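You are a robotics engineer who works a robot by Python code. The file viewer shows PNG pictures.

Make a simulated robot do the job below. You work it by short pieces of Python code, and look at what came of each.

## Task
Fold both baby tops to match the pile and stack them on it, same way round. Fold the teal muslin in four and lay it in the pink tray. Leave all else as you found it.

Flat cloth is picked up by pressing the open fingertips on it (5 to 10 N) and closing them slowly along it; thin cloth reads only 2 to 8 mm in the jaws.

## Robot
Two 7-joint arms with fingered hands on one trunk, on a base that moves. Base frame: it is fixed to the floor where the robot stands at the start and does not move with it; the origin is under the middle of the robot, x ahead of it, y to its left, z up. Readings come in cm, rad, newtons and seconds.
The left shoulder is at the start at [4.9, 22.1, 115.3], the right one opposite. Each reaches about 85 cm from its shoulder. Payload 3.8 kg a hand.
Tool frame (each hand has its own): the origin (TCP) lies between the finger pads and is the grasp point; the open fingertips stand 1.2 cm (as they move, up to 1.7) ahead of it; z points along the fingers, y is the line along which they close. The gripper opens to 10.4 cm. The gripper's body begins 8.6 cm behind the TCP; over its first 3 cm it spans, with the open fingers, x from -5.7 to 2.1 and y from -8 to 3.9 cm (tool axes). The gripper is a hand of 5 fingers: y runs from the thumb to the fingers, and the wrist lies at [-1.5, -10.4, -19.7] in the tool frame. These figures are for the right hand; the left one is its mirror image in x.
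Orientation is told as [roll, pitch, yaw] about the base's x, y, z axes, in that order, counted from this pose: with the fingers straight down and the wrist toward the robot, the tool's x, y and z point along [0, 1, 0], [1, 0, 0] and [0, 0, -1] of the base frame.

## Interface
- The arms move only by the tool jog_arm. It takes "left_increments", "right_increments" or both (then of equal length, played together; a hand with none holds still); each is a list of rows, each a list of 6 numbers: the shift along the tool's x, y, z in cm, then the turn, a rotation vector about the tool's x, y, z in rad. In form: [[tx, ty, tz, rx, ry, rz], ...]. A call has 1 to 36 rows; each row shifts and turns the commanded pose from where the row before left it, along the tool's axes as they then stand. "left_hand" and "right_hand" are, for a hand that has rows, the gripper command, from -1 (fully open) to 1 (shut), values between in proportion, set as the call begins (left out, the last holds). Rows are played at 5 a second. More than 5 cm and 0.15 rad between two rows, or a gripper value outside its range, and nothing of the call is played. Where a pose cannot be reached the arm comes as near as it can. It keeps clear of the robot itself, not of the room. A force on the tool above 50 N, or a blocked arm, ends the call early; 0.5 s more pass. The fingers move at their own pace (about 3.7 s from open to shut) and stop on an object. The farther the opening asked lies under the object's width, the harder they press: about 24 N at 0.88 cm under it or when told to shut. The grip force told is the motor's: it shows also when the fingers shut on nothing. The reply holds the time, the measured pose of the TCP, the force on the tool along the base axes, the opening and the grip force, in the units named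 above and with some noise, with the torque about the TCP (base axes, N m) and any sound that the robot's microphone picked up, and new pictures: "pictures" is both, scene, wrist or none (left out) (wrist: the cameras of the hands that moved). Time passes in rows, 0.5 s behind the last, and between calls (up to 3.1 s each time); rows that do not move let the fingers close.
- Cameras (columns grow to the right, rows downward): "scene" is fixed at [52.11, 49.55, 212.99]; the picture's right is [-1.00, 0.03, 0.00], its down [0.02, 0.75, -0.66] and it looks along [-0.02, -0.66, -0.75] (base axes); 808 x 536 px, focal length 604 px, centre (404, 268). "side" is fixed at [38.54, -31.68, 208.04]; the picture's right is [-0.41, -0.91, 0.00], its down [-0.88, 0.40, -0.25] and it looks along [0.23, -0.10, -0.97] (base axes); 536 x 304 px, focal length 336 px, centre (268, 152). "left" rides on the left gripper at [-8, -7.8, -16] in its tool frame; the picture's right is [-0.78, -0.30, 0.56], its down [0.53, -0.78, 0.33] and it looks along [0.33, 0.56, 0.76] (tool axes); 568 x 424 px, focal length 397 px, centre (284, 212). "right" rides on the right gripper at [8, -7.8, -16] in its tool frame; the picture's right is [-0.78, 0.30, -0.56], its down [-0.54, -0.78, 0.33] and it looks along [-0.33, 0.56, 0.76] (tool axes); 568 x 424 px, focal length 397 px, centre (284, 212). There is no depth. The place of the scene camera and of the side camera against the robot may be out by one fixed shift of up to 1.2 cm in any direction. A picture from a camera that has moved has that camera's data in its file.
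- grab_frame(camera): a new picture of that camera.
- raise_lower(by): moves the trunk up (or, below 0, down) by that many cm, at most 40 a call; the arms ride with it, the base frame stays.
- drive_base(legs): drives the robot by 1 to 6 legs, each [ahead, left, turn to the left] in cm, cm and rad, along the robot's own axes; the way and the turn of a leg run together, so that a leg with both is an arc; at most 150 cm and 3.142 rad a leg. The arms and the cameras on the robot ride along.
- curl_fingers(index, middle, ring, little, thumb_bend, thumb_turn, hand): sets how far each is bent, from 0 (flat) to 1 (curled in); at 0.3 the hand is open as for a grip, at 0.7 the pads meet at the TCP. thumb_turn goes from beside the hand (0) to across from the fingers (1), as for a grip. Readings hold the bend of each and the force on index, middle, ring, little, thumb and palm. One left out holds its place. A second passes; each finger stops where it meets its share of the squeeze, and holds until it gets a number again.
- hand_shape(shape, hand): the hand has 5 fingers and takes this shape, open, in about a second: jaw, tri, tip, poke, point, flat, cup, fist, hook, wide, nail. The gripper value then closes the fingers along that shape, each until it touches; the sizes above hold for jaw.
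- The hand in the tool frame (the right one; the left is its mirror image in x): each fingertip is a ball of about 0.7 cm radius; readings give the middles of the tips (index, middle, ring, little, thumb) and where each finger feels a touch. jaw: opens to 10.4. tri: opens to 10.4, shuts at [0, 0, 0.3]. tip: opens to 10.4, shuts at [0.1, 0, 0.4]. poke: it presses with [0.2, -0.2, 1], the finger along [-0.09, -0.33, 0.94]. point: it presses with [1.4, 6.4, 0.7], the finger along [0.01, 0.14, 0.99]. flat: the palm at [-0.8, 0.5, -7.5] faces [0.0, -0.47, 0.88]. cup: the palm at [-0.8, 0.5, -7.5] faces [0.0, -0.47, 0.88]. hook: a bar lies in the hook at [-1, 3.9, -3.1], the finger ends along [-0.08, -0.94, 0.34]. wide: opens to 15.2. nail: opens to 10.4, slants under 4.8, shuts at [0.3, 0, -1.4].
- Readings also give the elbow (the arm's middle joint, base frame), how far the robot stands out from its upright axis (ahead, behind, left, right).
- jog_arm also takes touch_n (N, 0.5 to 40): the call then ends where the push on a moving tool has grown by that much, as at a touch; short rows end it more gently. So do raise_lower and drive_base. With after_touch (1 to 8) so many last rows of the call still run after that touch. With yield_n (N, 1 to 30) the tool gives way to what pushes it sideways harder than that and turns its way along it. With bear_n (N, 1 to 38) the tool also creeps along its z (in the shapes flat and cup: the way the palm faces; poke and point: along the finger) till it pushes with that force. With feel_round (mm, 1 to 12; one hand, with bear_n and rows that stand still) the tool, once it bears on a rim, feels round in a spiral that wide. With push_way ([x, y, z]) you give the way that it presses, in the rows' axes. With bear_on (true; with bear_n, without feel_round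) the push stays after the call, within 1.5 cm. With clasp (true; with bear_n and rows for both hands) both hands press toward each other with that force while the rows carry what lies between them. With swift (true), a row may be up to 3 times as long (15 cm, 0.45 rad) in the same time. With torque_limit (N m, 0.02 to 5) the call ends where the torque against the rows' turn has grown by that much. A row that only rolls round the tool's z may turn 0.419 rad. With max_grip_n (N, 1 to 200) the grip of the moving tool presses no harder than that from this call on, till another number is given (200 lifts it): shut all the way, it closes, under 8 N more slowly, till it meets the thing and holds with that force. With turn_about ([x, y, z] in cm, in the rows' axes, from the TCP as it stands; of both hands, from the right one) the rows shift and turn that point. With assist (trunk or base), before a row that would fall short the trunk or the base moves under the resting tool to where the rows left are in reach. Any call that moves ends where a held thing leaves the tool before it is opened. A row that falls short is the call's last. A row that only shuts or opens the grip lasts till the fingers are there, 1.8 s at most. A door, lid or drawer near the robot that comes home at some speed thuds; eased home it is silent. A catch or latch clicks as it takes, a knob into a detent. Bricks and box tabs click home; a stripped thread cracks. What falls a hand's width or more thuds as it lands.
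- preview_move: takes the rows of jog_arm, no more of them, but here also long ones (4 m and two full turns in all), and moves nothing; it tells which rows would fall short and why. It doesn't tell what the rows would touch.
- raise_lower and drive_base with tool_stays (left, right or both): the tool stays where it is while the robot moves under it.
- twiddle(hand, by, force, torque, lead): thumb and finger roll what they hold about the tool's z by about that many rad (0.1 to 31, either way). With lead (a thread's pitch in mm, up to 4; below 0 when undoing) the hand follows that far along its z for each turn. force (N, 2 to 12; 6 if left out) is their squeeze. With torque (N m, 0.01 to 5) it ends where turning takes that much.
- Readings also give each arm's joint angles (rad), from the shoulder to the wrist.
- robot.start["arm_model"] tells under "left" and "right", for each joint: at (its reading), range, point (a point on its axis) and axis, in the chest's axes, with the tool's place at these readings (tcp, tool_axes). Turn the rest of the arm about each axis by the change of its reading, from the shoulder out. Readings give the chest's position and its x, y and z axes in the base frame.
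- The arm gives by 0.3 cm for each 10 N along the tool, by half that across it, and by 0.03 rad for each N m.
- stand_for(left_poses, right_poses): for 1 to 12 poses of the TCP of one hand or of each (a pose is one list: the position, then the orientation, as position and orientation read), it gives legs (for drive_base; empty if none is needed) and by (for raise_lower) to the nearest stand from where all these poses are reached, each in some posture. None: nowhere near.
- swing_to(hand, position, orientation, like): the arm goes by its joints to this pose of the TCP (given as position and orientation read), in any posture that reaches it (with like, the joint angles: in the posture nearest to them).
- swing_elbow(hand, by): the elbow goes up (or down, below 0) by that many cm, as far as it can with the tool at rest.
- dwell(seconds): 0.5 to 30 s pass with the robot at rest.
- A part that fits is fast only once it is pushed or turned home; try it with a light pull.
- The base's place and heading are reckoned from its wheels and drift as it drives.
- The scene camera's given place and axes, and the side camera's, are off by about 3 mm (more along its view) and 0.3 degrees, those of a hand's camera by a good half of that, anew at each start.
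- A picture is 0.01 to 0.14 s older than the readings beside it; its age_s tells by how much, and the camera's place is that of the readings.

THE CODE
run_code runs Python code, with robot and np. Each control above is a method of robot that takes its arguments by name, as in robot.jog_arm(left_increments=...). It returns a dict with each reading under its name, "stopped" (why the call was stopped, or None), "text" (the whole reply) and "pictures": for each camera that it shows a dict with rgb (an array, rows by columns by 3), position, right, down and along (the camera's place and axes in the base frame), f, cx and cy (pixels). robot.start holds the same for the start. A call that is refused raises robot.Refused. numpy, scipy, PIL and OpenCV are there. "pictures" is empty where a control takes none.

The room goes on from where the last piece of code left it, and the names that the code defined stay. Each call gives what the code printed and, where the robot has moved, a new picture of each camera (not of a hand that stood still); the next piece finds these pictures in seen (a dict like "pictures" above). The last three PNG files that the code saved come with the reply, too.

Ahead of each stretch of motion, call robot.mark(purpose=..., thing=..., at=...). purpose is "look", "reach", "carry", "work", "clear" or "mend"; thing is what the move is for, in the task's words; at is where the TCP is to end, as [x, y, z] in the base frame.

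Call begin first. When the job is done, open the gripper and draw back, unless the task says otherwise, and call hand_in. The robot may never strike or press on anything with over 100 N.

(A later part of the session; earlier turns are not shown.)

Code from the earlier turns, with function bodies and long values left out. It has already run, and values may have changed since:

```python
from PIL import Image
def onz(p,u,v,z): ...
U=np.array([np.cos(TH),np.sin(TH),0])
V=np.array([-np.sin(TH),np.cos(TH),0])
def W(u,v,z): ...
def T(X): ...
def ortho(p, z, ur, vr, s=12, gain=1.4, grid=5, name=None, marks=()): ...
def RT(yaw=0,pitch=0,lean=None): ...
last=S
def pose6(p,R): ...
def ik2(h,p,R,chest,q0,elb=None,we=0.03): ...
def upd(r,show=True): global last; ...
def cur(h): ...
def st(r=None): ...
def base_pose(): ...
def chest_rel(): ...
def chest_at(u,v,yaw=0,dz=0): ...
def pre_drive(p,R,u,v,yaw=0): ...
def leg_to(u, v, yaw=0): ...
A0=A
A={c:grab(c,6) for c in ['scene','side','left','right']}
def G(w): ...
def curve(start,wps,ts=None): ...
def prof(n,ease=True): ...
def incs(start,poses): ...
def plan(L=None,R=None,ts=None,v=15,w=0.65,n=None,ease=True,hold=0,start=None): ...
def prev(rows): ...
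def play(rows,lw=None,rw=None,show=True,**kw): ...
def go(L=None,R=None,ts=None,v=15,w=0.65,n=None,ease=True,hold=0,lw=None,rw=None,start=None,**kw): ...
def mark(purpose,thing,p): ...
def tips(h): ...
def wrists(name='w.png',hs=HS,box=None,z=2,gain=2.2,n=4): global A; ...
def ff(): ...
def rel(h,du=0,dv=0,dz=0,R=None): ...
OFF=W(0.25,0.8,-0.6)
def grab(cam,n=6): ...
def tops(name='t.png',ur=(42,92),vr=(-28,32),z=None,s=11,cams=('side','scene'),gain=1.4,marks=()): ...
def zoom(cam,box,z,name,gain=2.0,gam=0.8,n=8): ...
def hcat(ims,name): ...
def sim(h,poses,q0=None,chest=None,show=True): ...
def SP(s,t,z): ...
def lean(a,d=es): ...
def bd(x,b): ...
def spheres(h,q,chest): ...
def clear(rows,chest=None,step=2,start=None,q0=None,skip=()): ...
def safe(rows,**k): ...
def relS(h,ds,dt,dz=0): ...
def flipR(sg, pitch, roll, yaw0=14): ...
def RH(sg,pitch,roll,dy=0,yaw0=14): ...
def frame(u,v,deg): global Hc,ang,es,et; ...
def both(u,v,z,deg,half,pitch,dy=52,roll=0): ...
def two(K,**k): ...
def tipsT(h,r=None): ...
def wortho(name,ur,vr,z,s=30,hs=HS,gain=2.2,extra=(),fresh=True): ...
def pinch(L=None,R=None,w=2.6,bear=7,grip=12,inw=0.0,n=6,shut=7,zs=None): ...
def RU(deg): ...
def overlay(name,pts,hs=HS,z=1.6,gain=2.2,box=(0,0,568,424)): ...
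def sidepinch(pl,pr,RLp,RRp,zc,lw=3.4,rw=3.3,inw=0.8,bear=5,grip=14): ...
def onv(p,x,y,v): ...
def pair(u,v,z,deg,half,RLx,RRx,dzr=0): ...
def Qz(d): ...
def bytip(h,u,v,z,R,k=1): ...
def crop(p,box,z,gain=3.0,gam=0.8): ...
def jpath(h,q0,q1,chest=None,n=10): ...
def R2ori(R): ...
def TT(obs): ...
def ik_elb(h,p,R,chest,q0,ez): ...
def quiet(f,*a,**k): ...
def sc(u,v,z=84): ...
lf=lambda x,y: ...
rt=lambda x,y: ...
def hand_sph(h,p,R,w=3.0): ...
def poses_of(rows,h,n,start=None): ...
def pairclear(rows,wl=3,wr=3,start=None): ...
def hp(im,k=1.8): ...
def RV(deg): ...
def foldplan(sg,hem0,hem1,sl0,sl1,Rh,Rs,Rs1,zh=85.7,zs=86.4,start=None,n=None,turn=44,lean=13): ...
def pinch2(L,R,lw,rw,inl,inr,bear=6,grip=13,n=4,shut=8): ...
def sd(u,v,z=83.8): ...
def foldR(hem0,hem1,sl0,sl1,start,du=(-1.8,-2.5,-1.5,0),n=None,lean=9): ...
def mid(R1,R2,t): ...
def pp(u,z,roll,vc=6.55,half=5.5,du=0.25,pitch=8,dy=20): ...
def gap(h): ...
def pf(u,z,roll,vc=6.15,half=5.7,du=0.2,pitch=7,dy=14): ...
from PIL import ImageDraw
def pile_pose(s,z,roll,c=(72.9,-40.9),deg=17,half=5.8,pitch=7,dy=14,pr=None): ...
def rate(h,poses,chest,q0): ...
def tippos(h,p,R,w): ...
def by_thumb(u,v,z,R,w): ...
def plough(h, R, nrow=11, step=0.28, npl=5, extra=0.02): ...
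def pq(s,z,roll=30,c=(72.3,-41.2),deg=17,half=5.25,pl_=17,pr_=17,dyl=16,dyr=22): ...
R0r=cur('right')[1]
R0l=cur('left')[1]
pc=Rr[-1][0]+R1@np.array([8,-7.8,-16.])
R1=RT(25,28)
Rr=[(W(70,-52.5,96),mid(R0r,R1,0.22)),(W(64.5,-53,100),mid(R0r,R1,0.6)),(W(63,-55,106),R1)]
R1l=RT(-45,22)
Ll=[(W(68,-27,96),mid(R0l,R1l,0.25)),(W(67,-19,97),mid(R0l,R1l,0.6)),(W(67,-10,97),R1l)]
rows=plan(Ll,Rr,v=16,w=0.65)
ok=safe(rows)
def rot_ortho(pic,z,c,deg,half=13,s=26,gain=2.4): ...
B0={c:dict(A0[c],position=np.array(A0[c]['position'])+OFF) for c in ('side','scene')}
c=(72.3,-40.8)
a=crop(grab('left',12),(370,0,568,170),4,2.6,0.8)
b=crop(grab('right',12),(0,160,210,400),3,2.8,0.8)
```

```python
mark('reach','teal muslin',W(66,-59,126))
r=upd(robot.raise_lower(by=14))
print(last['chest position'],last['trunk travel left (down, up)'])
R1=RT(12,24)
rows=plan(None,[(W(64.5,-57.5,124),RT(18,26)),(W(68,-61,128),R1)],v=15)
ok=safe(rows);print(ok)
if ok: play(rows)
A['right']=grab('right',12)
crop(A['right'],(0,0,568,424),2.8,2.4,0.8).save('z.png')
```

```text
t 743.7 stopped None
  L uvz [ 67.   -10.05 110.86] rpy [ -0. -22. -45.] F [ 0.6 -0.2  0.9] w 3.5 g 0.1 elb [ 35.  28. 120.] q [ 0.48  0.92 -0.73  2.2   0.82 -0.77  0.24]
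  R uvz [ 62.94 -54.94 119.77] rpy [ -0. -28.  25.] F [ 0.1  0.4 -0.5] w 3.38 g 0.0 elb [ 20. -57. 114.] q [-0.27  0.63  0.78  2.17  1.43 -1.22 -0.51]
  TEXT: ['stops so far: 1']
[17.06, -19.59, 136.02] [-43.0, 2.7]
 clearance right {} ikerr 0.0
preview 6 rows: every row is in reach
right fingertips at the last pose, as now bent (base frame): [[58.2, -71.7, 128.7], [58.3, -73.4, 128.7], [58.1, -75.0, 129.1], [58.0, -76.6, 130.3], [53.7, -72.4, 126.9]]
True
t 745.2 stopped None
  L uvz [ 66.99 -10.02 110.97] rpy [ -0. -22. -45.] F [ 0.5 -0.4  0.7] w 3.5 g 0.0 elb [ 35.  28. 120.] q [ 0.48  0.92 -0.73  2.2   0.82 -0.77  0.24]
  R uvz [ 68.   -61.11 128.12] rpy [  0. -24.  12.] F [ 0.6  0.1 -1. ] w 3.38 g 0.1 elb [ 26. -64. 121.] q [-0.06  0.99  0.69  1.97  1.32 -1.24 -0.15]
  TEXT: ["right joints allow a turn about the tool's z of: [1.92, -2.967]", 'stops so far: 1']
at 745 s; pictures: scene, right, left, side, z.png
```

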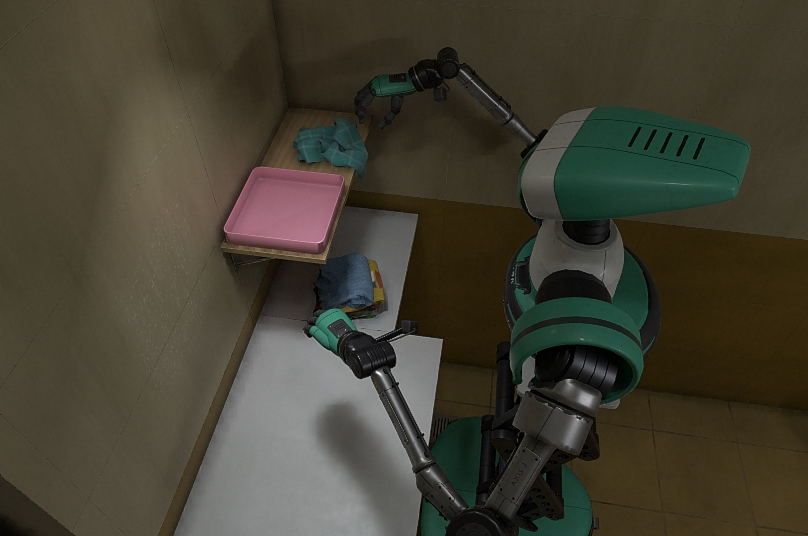

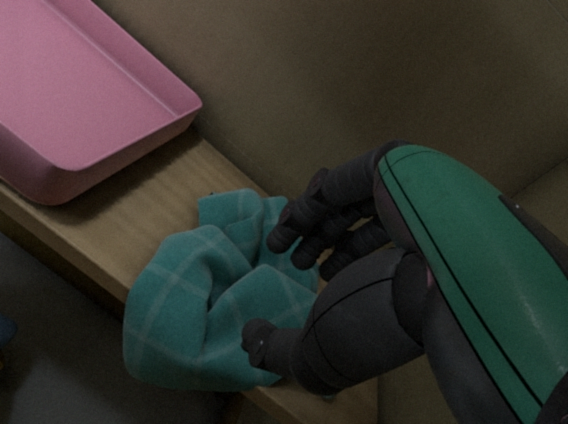

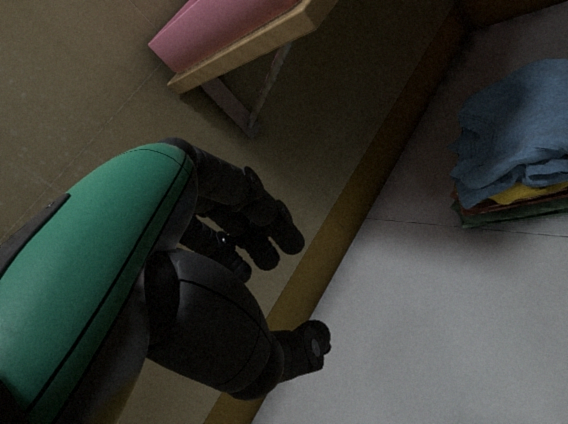

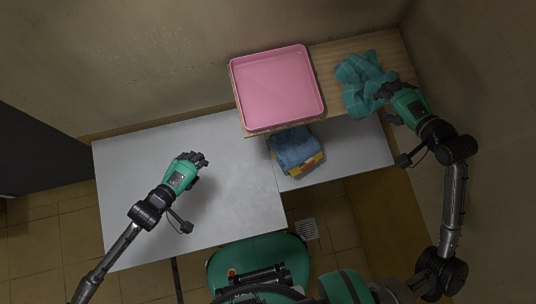

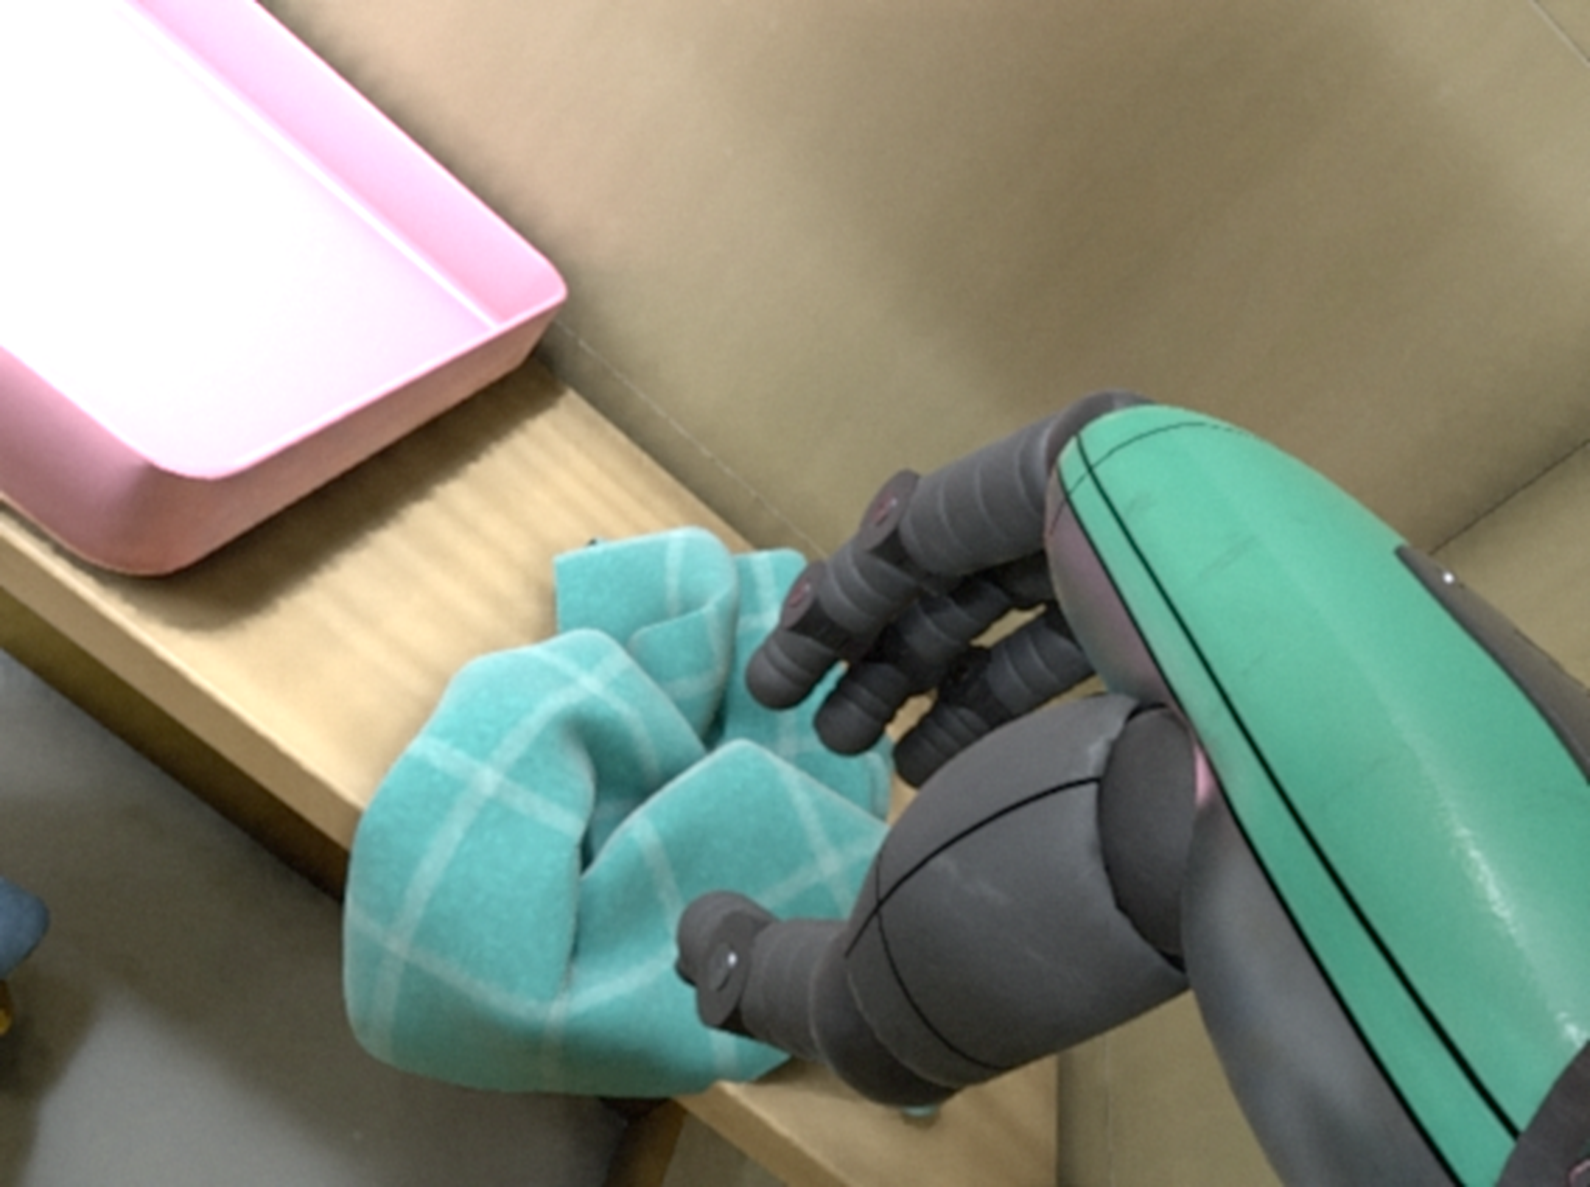

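```python
A['right']=grab('right',24);A['side']=grab('side',24);A['scene']=grab('scene',24)
a=crop(A['right'],(180,170,290,280),7,2.6,0.9);b=crop(A['scene'],(285,125,340,180),14,2.4,0.9)
hcat([a,b],'z.png')
print(TT([(A['right'],198.5,199),(A['scene'],307.3,163),(A['side'],334.3,76)]))
print('top of flap',TT([(A['right'],243,190),(A['scene'],303.3,146.5),(A['side'],343,65)]))
print('peak mid',TT([(A['right'],265,265),(A['scene'],334.5,135.5),(A['side'],367,81.5)]))
```

```text
(array([ 84.1, -54.4, 117.4]), [0.79, 0.14, 0.86])
top of flap (array([ 85.5, -56.9, 120.5]), [0.91, 0.12, 0.95])
peak mid (array([ 78.7, -61.9, 120.7]), [0.81, 0.22, 0.99])
at 745 s; pictures: z.png
```

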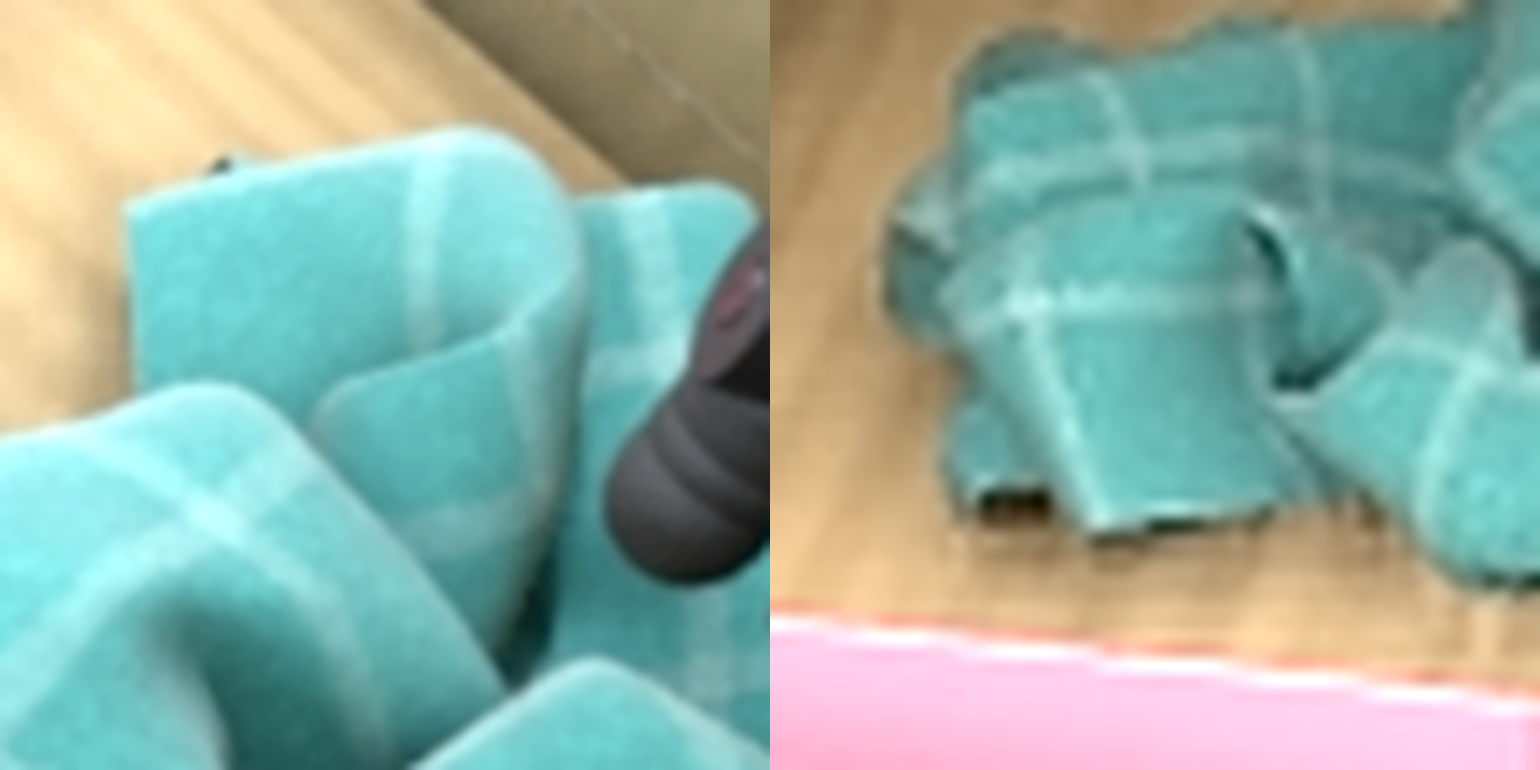

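```python
for z in (117.6,118.3,119): print(z,T(onz(A['right'],198.5,199,z)),T(onz(A['side'],334.3,76,z)),T(onz(A['scene'],307.3,163,z)))
Rm=RT(27,5)
Pm=W(83.0,-55.6,118.6)
P=[(W(75,-58.5,128.5),RT(20,15)),(Pm+np.array([0,0,5.5])-0.6*U,Rm)]
rows=plan(None,P,v=15)
print(safe(rows))
r2=plan(None,P+[(Pm,Rm)],v=15);print(safe(r2,skip=('shelf',)));sim('right',P+[(Pm,Rm)])
```

```text
117.6 [ 84.47 -55.12 117.6 ] [ 83.81 -53.45 117.6 ] [ 83.98 -54.35 117.6 ]
118.3 [ 83.47 -55.16 118.3 ] [ 83.5  -53.22 118.3 ] [ 83.68 -53.52 118.3 ]
119 [ 82.48 -55.19 119.  ] [ 83.19 -52.99 119.  ] [ 83.37 -52.68 119.  ]
 clearance right {} ikerr 0.0
preview 9 rows: every row is in reach
right fingertips at the last pose, as now bent (base frame): [[73.2, -68.3, 123.9], [73.7, -69.9, 123.9], [74.1, -71.4, 124.3], [74.7, -72.9, 125.5], [68.7, -70.2, 123.6]]
True
 clearance right {} ikerr 0.0
preview 15 rows: every row is in reach
right fingertips at the last pose, as now bent (base frame): [[73.8, -68.4, 118.4], [74.3, -70.1, 118.4], [74.7, -71.6, 118.8], [75.3, -73.1, 120.0], [69.3, -70.4, 118.1]]
True
[ 75. -58. 128.] q [ 0.66  1.34 -0.26  1.65  1.59 -1.1  -0.21] err 0.0 elb [ 31. -67. 132.] wr [ 61. -65. 145.]
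[ 82. -56. 124.] q [ 1.31  1.05 -0.94  1.22  1.57 -1.21 -0.39] err 0.0 elb [ 41. -62. 133.] wr [ 72. -62. 143.]
[ 83. -56. 119.] q [ 1.15  1.02 -0.86  1.22  1.53 -1.13 -0.43] err 0.0 elb [ 41. -62. 131.] wr [ 73. -62. 137.]
at 745 s; pictures: scene, side
```

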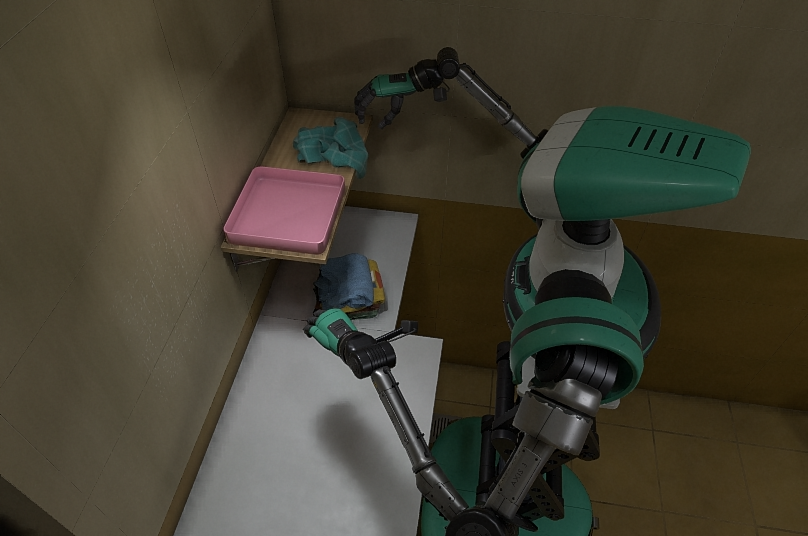

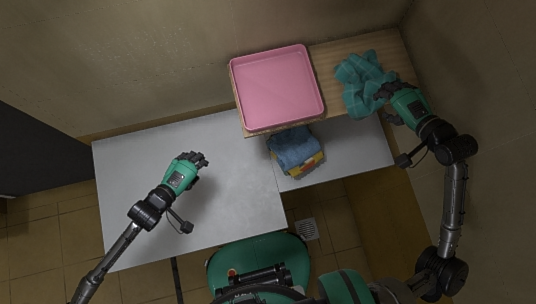

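```python
Pm=W(83.6,-56.3,118.6)
P=[(W(75,-59,128.5),RT(20,15)),(Pm+np.array([0,0,6])-0.8*U,Rm)]
rows=plan(None,P,v=15)
mark('reach','teal muslin',Pm)
play(rows,rw=2.8)
Aprev=A['right']
A['right']=grab('right',16)
a=crop(A['right'],(100,150,400,424),3.4,2.6,0.9)
b=ortho(A['right'],118.5,(74,92),(-66,-48),52,2.6,grid=2,marks=[t[:2] for t in tipsT('right')]);hcat([a,b],'z.png')
```

```text
t 747.7 stopped None
  L uvz [ 66.99 -10.01 110.99] rpy [ -0. -22. -45.] F [ 0.3 -0.1  0.7] w 3.5 g 0.1 elb [ 35.  28. 120.] q [ 0.48  0.92 -0.73  2.2   0.82 -0.77  0.24]
  R uvz [ 82.79 -56.16 124.58] rpy [-0. -5. 27.] F [-0.1  0.1 -0.7] w 2.85 g 0.1 elb [ 43. -60. 129.] q [ 1.09  0.86 -0.45  1.18  1.25 -1.42 -0.44]
  TEXT: ["right joints allow a turn about the tool's z of: [2.443, -0.698]", 'stops so far: 1']
at 748 s; pictures: scene, right, side, z.png
```

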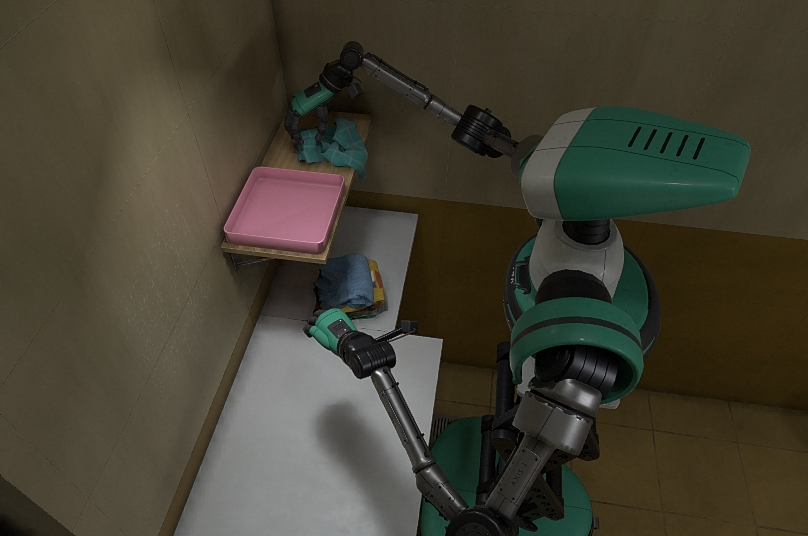

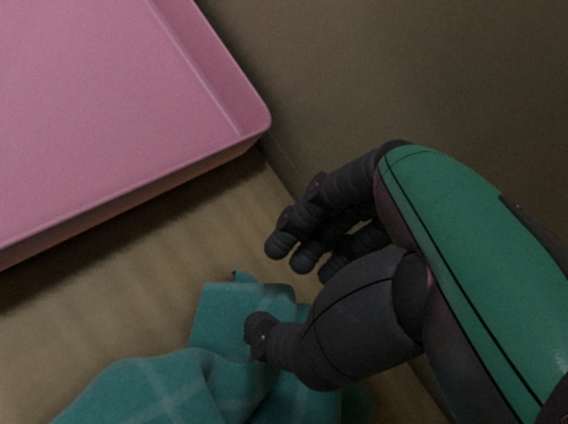

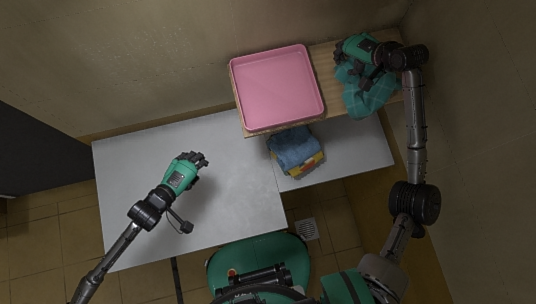

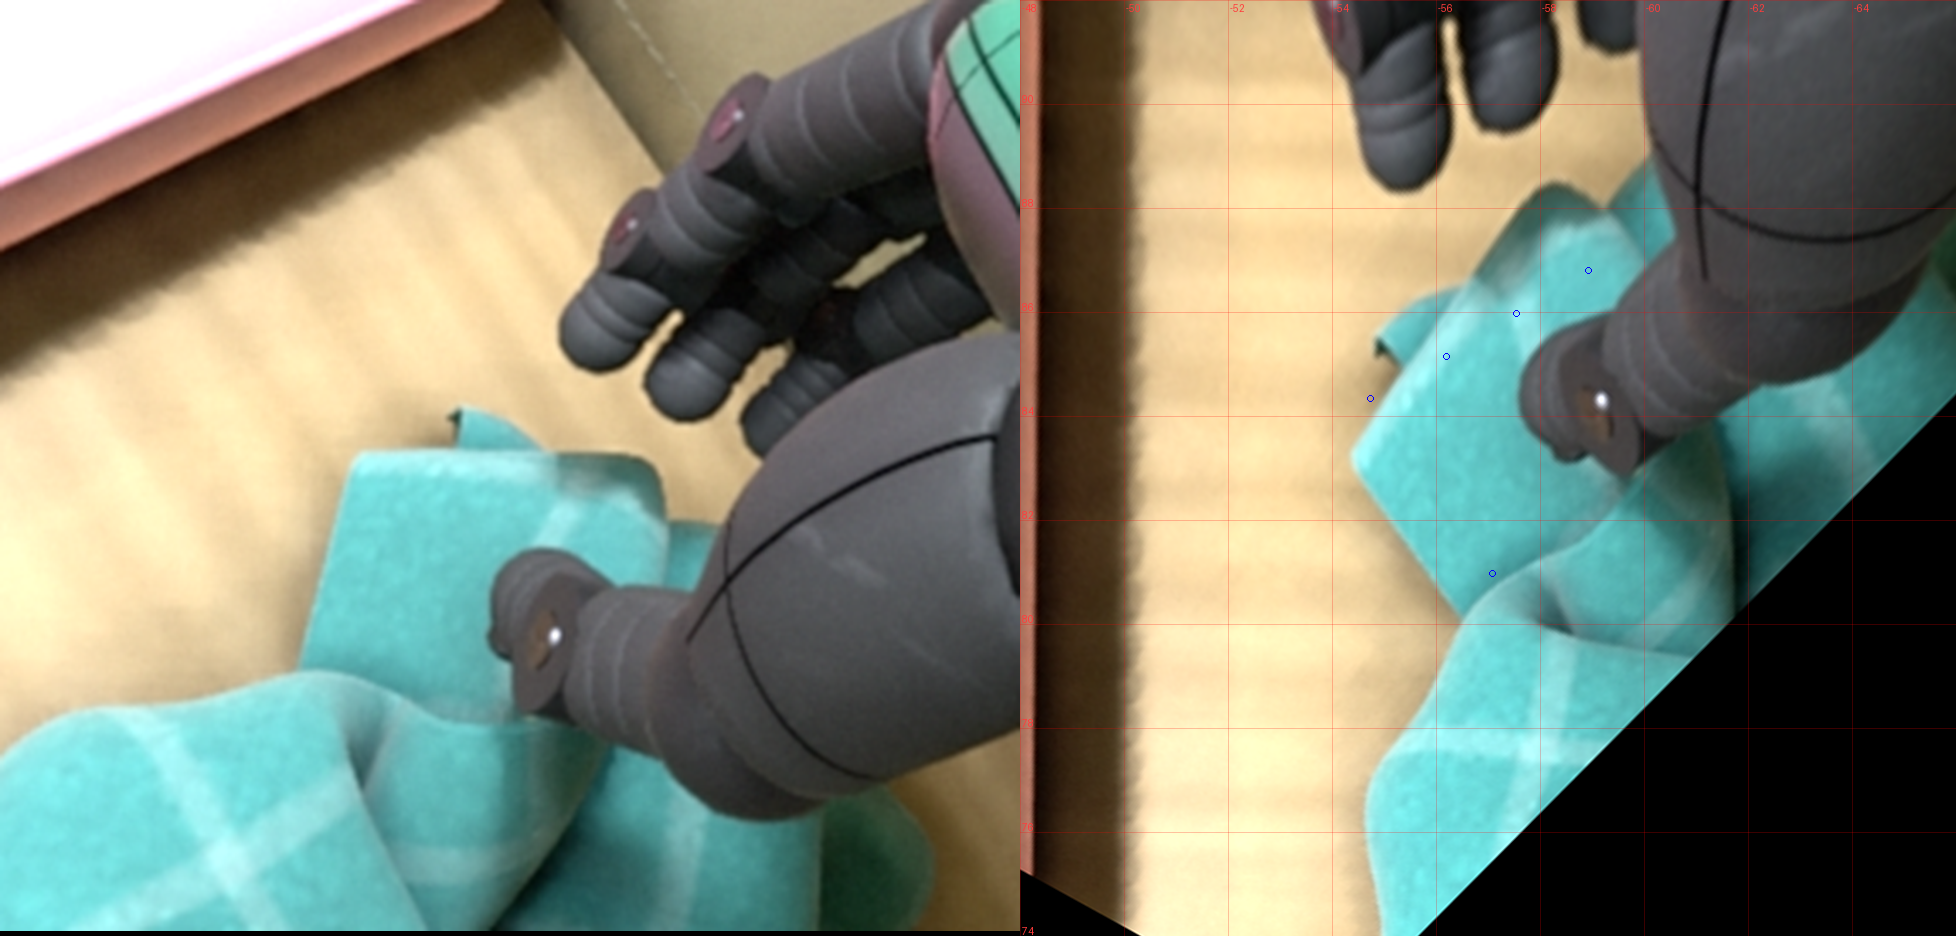

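```python
Pm=W(83.6,-56.0,118.7)
rows=plan(None,[(Pm+np.array([0,0,1.4]),Rm)],n=5)
play(rows,show=False)
pinch(R=[(Pm,Rm)],w=2.8,bear=6,grip=14,inw=0,n=4,shut=7)
print(gap('right'),last['right_fingertips'])
mark('carry','teal muslin',W(62,0,140))
rows=plan(None,[(W(81.5,-56.5,126),RT(24,10))],v=12)
print(safe(rows,skip=('shelf',)))
play(rows);print(gap('right'))
A['right']=grab('right',8);A['scene']=grab('scene',8)
hcat([crop(A['right'],(100,150,400,424),3,2.6,0.9),crop(A['scene'],(260,70,400,200),6,2.4,0.9)],'z.png')
```

```text
contact {'right': (array([ 83.59, -55.87, 118.67]), 2.88)}
t 753.9 stopped None
  L uvz [ 66.9   -9.98 111.01] rpy [ -0. -22. -45.] F [ 0.4 -0.5  0.8] w 3.5 g 0.0 elb [ 35.  28. 120.] q [ 0.48  0.92 -0.73  2.2   0.82 -0.77  0.24]
  R uvz [ 83.59 -55.85 118.65] rpy [ 0. -6. 27.] F [0.2 0.5 6.2] w 0.0 g 14.1 elb [ 42. -59. 127.] q [ 0.96  0.84 -0.43  1.17  1.26 -1.3  -0.49]
  TEXT: ["right joints allow a turn about the tool's z of: [2.443, -0.698]", 'stops so far: 1']
(0.7, 14.1) [[0.55, -0.12, 0.3], [-1.08, 0.34, 0.46], [-2.81, -0.04, 0.02], [-4.22, 0.16, -1.23], [-0.06, -0.82, 0.33]]
 clearance right {} ikerr 0.0
preview 5 rows: every row is in reach
right fingertips at the last pose, as now bent (base frame): [[69.9, -69.9, 125.2], [70.7, -71.4, 125.1], [70.7, -73.1, 125.5], [71.0, -74.6, 126.7], [69.3, -70.6, 125.1]]
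True
t 755.4 stopped None
  L uvz [ 66.98 -10.02 111.  ] rpy [ -0. -22. -45.] F [ 0.4 -0.2  0.6] w 3.5 g 0.1 elb [ 35.  28. 120.] q [ 0.48  0.92 -0.73  2.2   0.82 -0.77  0.24]
  R uvz [ 81.59 -56.62 125.57] rpy [  0. -10.  24.] F [ 0.3 -0.1 -0.7] w 0.0 g 13.7 elb [ 41. -61. 128.] q [ 0.96  0.94 -0.36  1.33  1.28 -1.35 -0.35]
  TEXT: ["right joints allow a turn about the tool's z of: [2.618, -0.873]", 'stops so far: 1']
(0.7, 13.7)
at 756 s; pictures: scene, right, side, z.png
```

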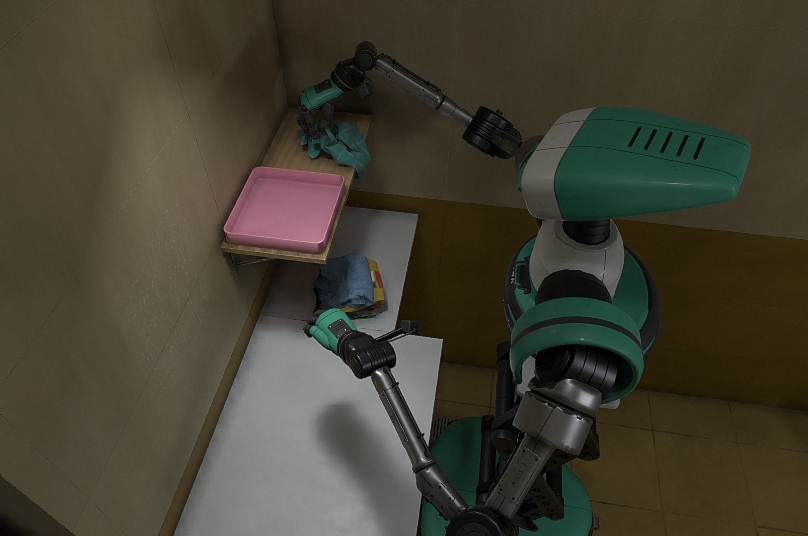

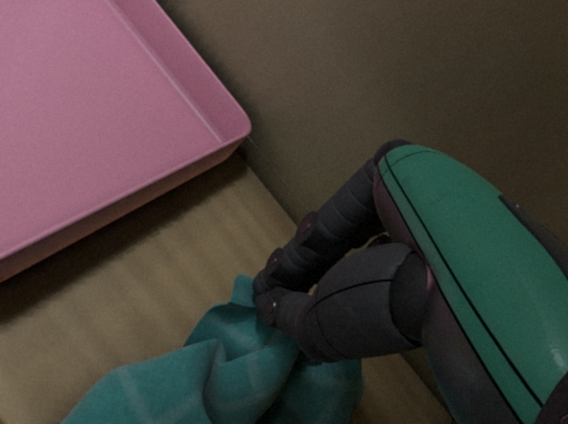

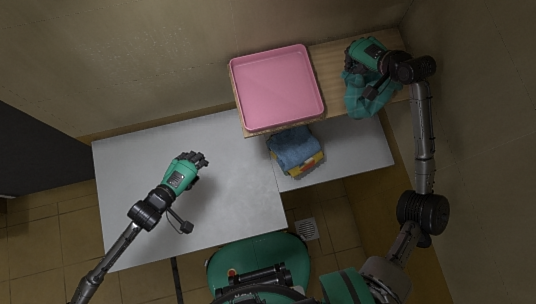

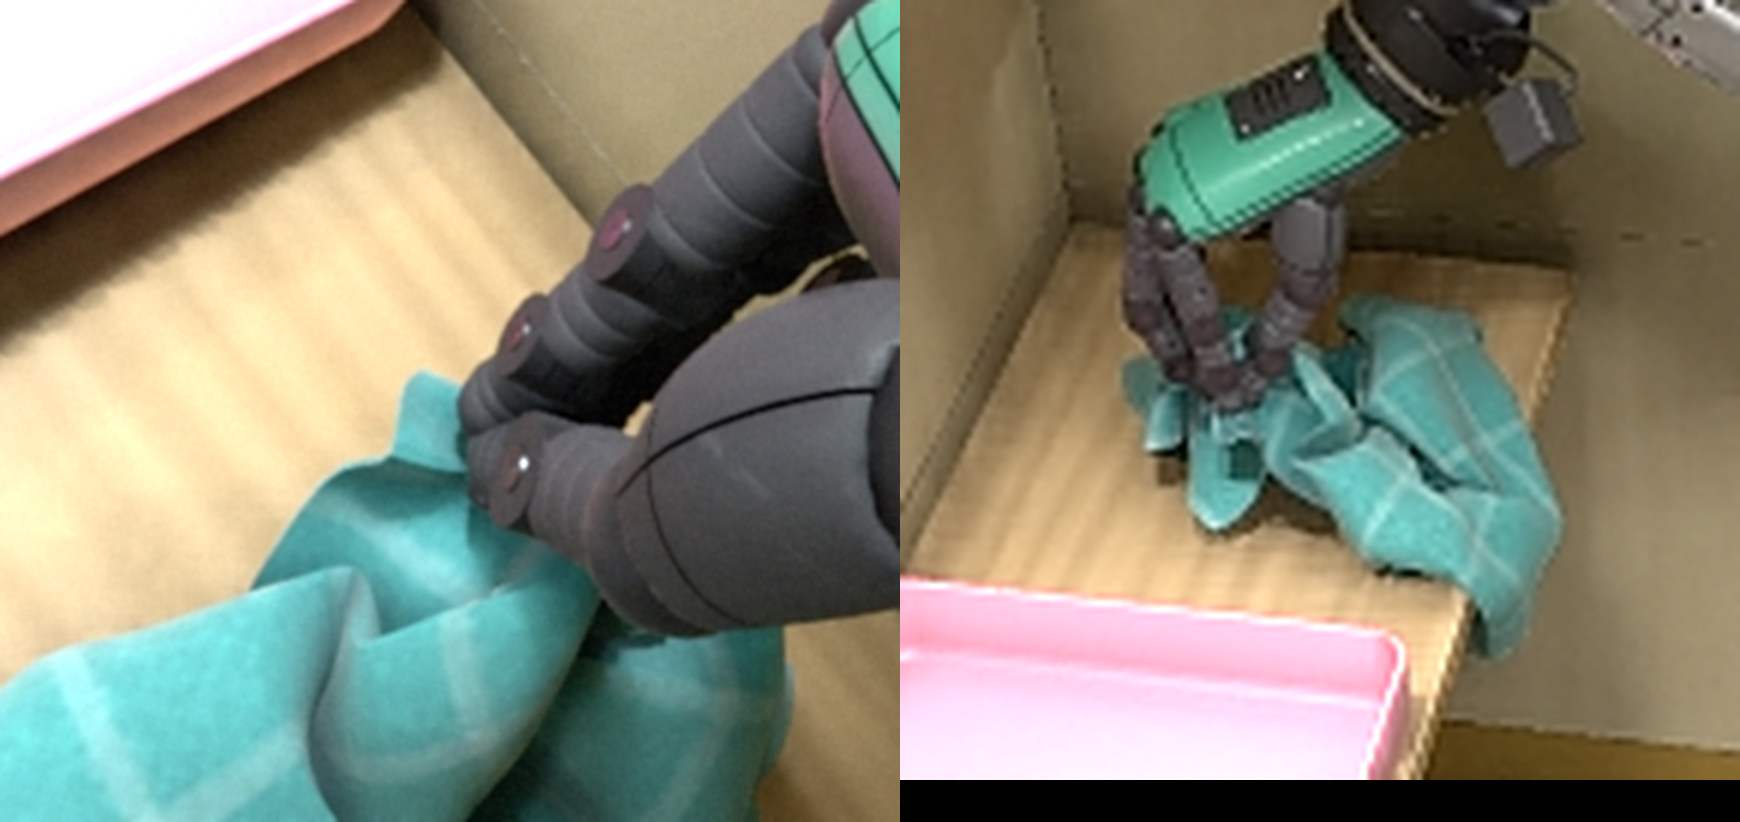

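```python
P=[(W(79,-58,136),RT(20,25)),(W(75,-58,147),RT(18,40)),(W(66,-54,152),RT(18,48)),(W(63,-43,151),RT(22,50))]
rows=plan(None,P,v=16)
ok=safe(rows);print(ok);sim('right',P)
if ok:
    play(rows);print(gap('right'),last['right_fingertips'])
    A['right']=grab('right',8);A['scene']=grab('scene',8);A['left']=grab('left',8)
    hcat([crop(A['scene'],(300,40,520,340),3,2.4,0.9),crop(A['left'],(200,0,568,300),3,2.6,0.9)],'z.png')
```

```text
clearance right {} ikerr 0.0
preview 20 rows: every row is in reach
right fingertips at the last pose, as now bent (base frame): [[54.2, -53.1, 150.6], [54.9, -54.5, 150.8], [54.7, -56.3, 150.9], [54.2, -57.9, 151.8], [53.9, -53.7, 150.1]]
True
[ 79. -58. 136.] q [ 0.99  1.24 -0.43  1.52  1.57 -1.08 -0.23] err 0.0 elb [ 35. -66. 133.] wr [ 63. -65. 149.]
[ 75. -58. 147.] q [ 0.8   1.28 -0.03  1.67  1.58 -1.03 -0.14] err 0.0 elb [ 32. -66. 132.] wr [ 56. -66. 155.]
[ 66. -54. 152.] q [ 0.26  1.27  0.68  2.    1.57 -1.07  0.07] err 0.0 elb [ 28. -67. 130.] wr [ 46. -62. 157.]
[ 63. -43. 151.] q [ 0.2   1.3   0.69  2.3   1.45 -0.98  0.38] err 0.0 elb [ 28. -67. 131.] wr [ 43. -53. 156.]
t 760.1 stopped None
  L uvz [ 66.98 -10.02 110.99] rpy [ -0. -22. -45.] F [ 0.3 -0.1  0.7] w 3.5 g 0.0 elb [ 35.  28. 120.] q [ 0.48  0.92 -0.73  2.2   0.82 -0.77  0.24]
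  R uvz [ 62.94 -42.95 150.85] rpy [ -0. -50.  22.] F [-0.2  0.  -1.5] w 0.0 g 13.2 elb [ 33. -65. 127.] q [ 0.55  1.08  0.45  2.31  1.34 -1.2   0.34]
  TEXT: ["right joints allow a turn about the tool's z of: [2.443, -3.316]", 'stops so far: 1']
(0.7, 13.2) [[0.55, -0.12, 0.3], [-1.08, 0.34, 0.46], [-2.81, -0.04, 0.02], [-4.22, 0.16, -1.23], [-0.06, -0.82, 0.33]]
at 762 s; pictures: scene, right, side, z.png
```

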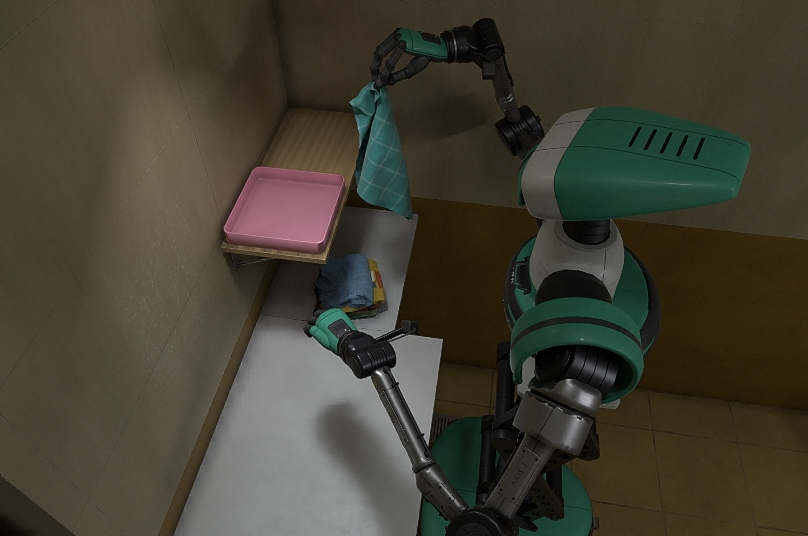

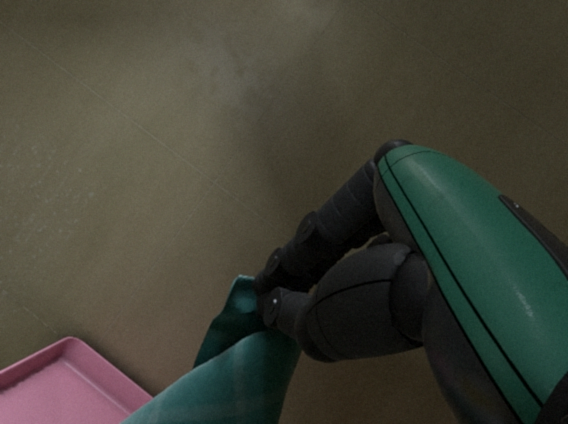

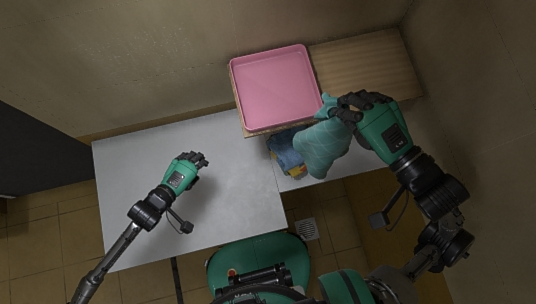

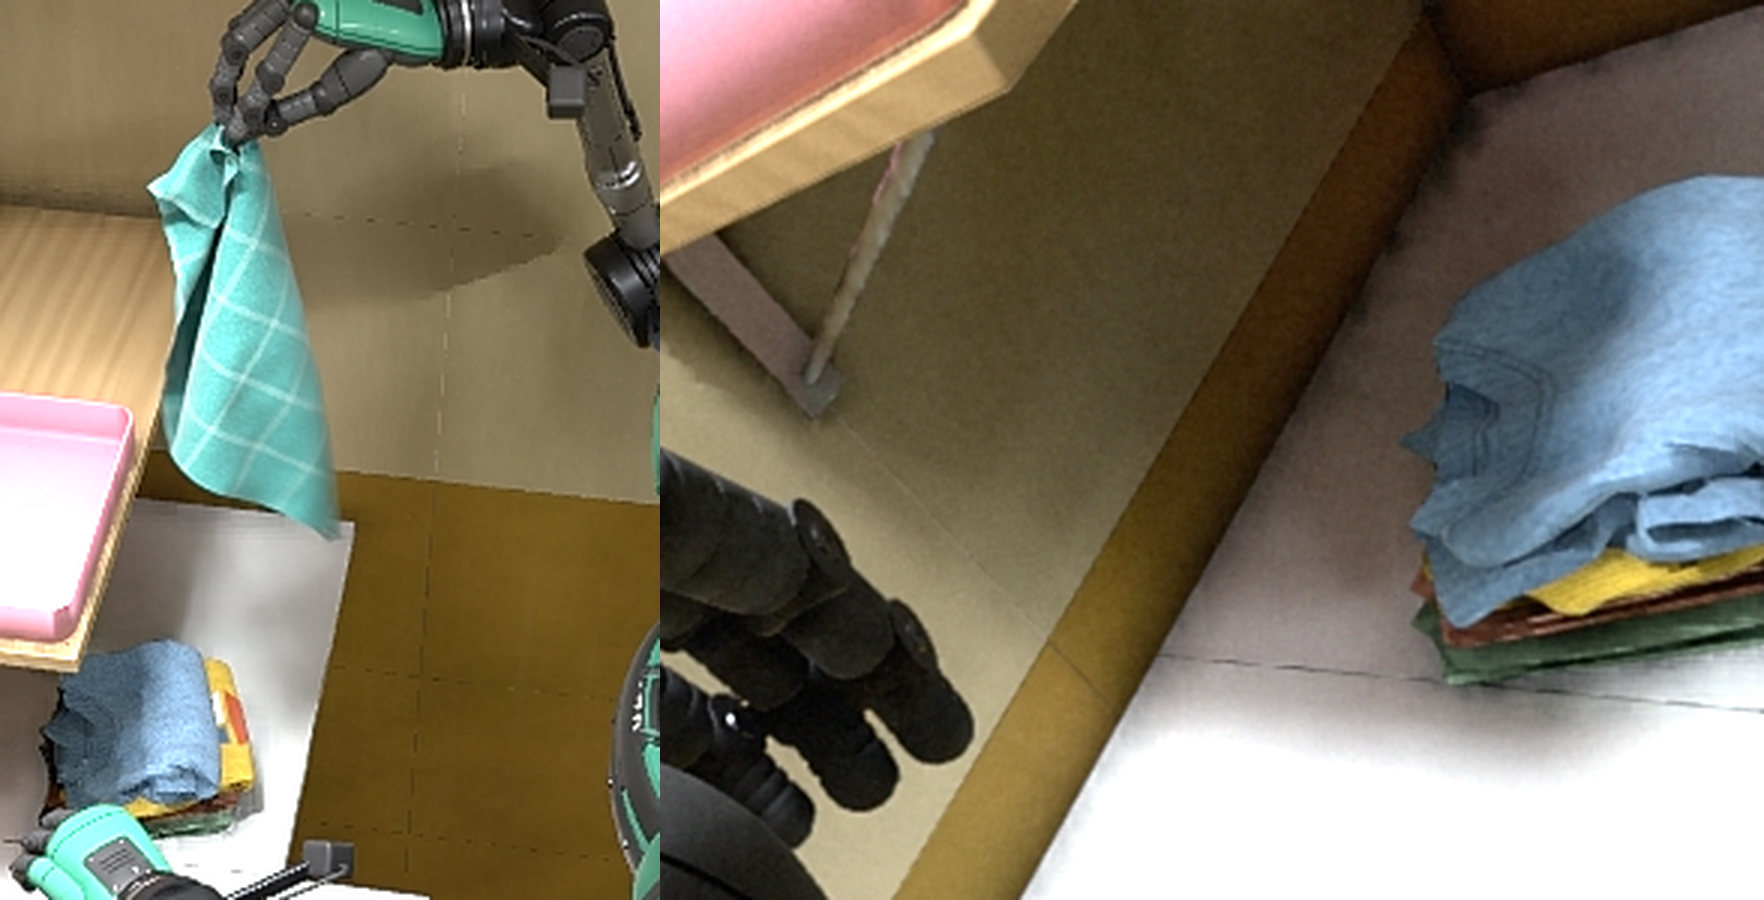

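```python
leg=leg_to(20.5,3.5,0);print(leg)
r=upd(robot.drive_base(legs=[leg]),False)
r=upd(robot.raise_lower(by=-12))
print(gap('right'),T(np.array(last['chest position'])))
Rl=RT(-70,52)
Lp=[(W(64,16,103),RT(-58,38)),(W(64,20,108),Rl)]
Rp_=[(W(61,-15,135),RT(30,50)),(W(62,-6,131),RT(38,50))]
rows=plan(Lp,Rp_,v=14)
print(pairclear(rows,4,0),safe(rows));sim('left',Lp);sim('right',Rp_)
```

```text
[-3.0471775197103224, 19.706550313052645, 0.003485757792589722]
t 768.7 stopped None
  L uvz [63.82 10.13 99.15] rpy [ -0. -22. -45.] F [-0.1 -0.1  0.4] w 3.5 g 0.1 elb [ 32.  48. 107.] q [ 0.45  0.91 -0.64  2.26  0.8  -0.82  0.23]
  R uvz [ 59.7  -22.83 139.04] rpy [ -0. -50.  22.] F [ 0.1 -0.2 -1.3] w 0.0 g 14.1 elb [ 31. -45. 114.] q [ 0.61  1.08  0.5   2.33  1.37 -1.24  0.35]
  TEXT: ['stops so far: 1']
(0.7, 14.1) [ 18.7    3.9  123.84]
 hand-hand (29.2, 'pip', 'tip', 10)
 clearance left {} ikerr 0.0
 clearance right {} ikerr 0.0
preview 11 rows: every row is in reach
left fingertips at the last pose, as now bent (base frame): [[66.2, 6.3, 109.5], [67.9, 6.6, 109.5], [69.5, 7.1, 109.7], [70.8, 8.2, 110.7], [66.3, 9.5, 105.7]]
right fingertips at the last pose, as now bent (base frame): [[59.9, -16.5, 130.6], [61.0, -17.7, 130.7], [61.3, -19.5, 130.8], [61.3, -21.2, 131.7], [59.8, -17.2, 130.0]]
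29.2 True
[ 64.  16. 103.] q [ 0.04  0.69 -0.03  2.15  1.54 -0.89 -0.73] err 0.0 elb [ 25.  45. 101.] wr [ 54.  34. 112.]
[ 64.  20. 108.] q [ 0.14  0.52  0.17  1.94  1.93 -1.23 -1.05] err 0.0 elb [28. 41. 99.] wr [ 58.  41. 112.]
[ 61. -15. 135.] q [ 0.34  1.31  0.46  2.43  1.36 -0.84  0.5 ] err 0.0 elb [ 27. -47. 118.] wr [ 43. -27. 140.]
[ 62.  -6. 131.] q [-0.01  1.79  0.52  2.47  0.9  -0.36  1.15] err 0.0 elb [ 26. -46. 131.] wr [ 46. -21. 136.]
at 769 s; pictures: scene, right, left, side
```

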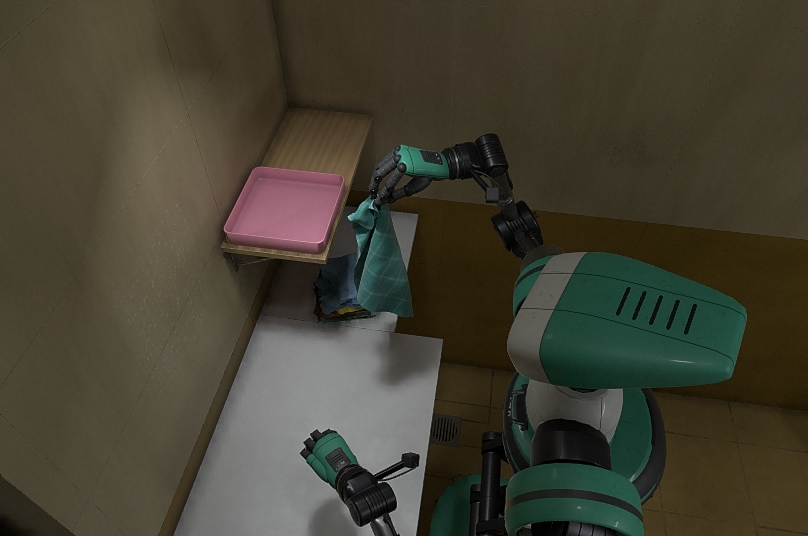

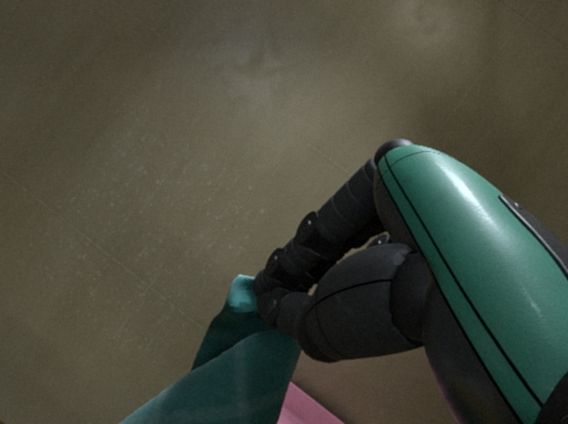

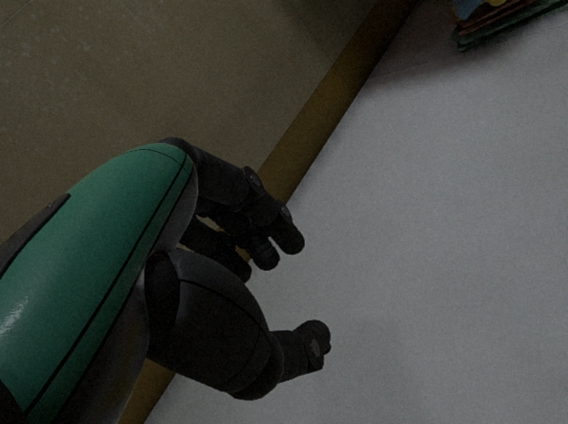

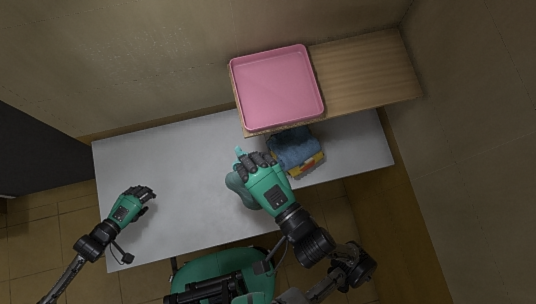

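```python
Rl=RT(-68,48)
Lp=[(W(67,15,103),RT(-58,36)),(W(70,18,107),Rl)]
Rp_=[(W(62.5,-14,135),RT(28,47)),(W(68,-6,130),RT(35,42))]
rows=plan(Lp,Rp_,v=12)
ok=safe(rows);print(pairclear(rows,4,0),ok)
if ok:
    mark('carry','teal muslin',Rp_[-1][0])
    play(rows,lw=4.5)
    robot.dwell(seconds=1.0)
    for c in ('left','scene','side','right'): A[c]=grab(c,8)
    hcat([crop(A['scene'],(270,230,450,460),4,2.4,0.9),crop(A['left'],(180,0,568,424),2.2,2.6,0.9)],'z.png')
```

```text
clearance left {} ikerr 0.0
 clearance right {} ikerr 0.0
preview 13 rows: every row is in reach
left fingertips at the last pose, as now bent (base frame): [[71.9, 3.1, 108.4], [73.5, 3.5, 108.4], [75.2, 4.0, 108.6], [76.4, 5.1, 109.7], [71.8, 6.6, 104.8]]
right fingertips at the last pose, as now bent (base frame): [[65.8, -17.6, 129.5], [66.8, -18.9, 129.6], [67.0, -20.6, 129.8], [67.1, -22.3, 130.8], [65.5, -18.3, 129.0]]
 hand-hand (27.2, 'pip', 'tip', 12)
27.2 True
t 774.1 stopped None
  L uvz [ 70.02  18.01 106.8 ] rpy [  0. -48. -68.] F [-0.3 -0.2  0.3] w 4.46 g 0.0 elb [ 32.  48. 107.] q [ 0.42  0.88 -0.32  1.77  2.21 -0.87 -1.19]
  R uvz [ 68.1   -5.94 129.72] rpy [  0. -42.  35.] F [-0.1  0.  -1.2] w 0.0 g 13.6 elb [ 40. -40. 115.] q [ 1.04  0.91 -0.42  2.25  1.06 -1.06  0.48]
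  TEXT: ["left joints allow a turn about the tool's z of: [2.443, -0.524]", "right joints allow a turn about the tool's z of: [2.269, -3.491]", 'stops so far: 1']
at 778 s; pictures: scene, right, left, side, z.png
```

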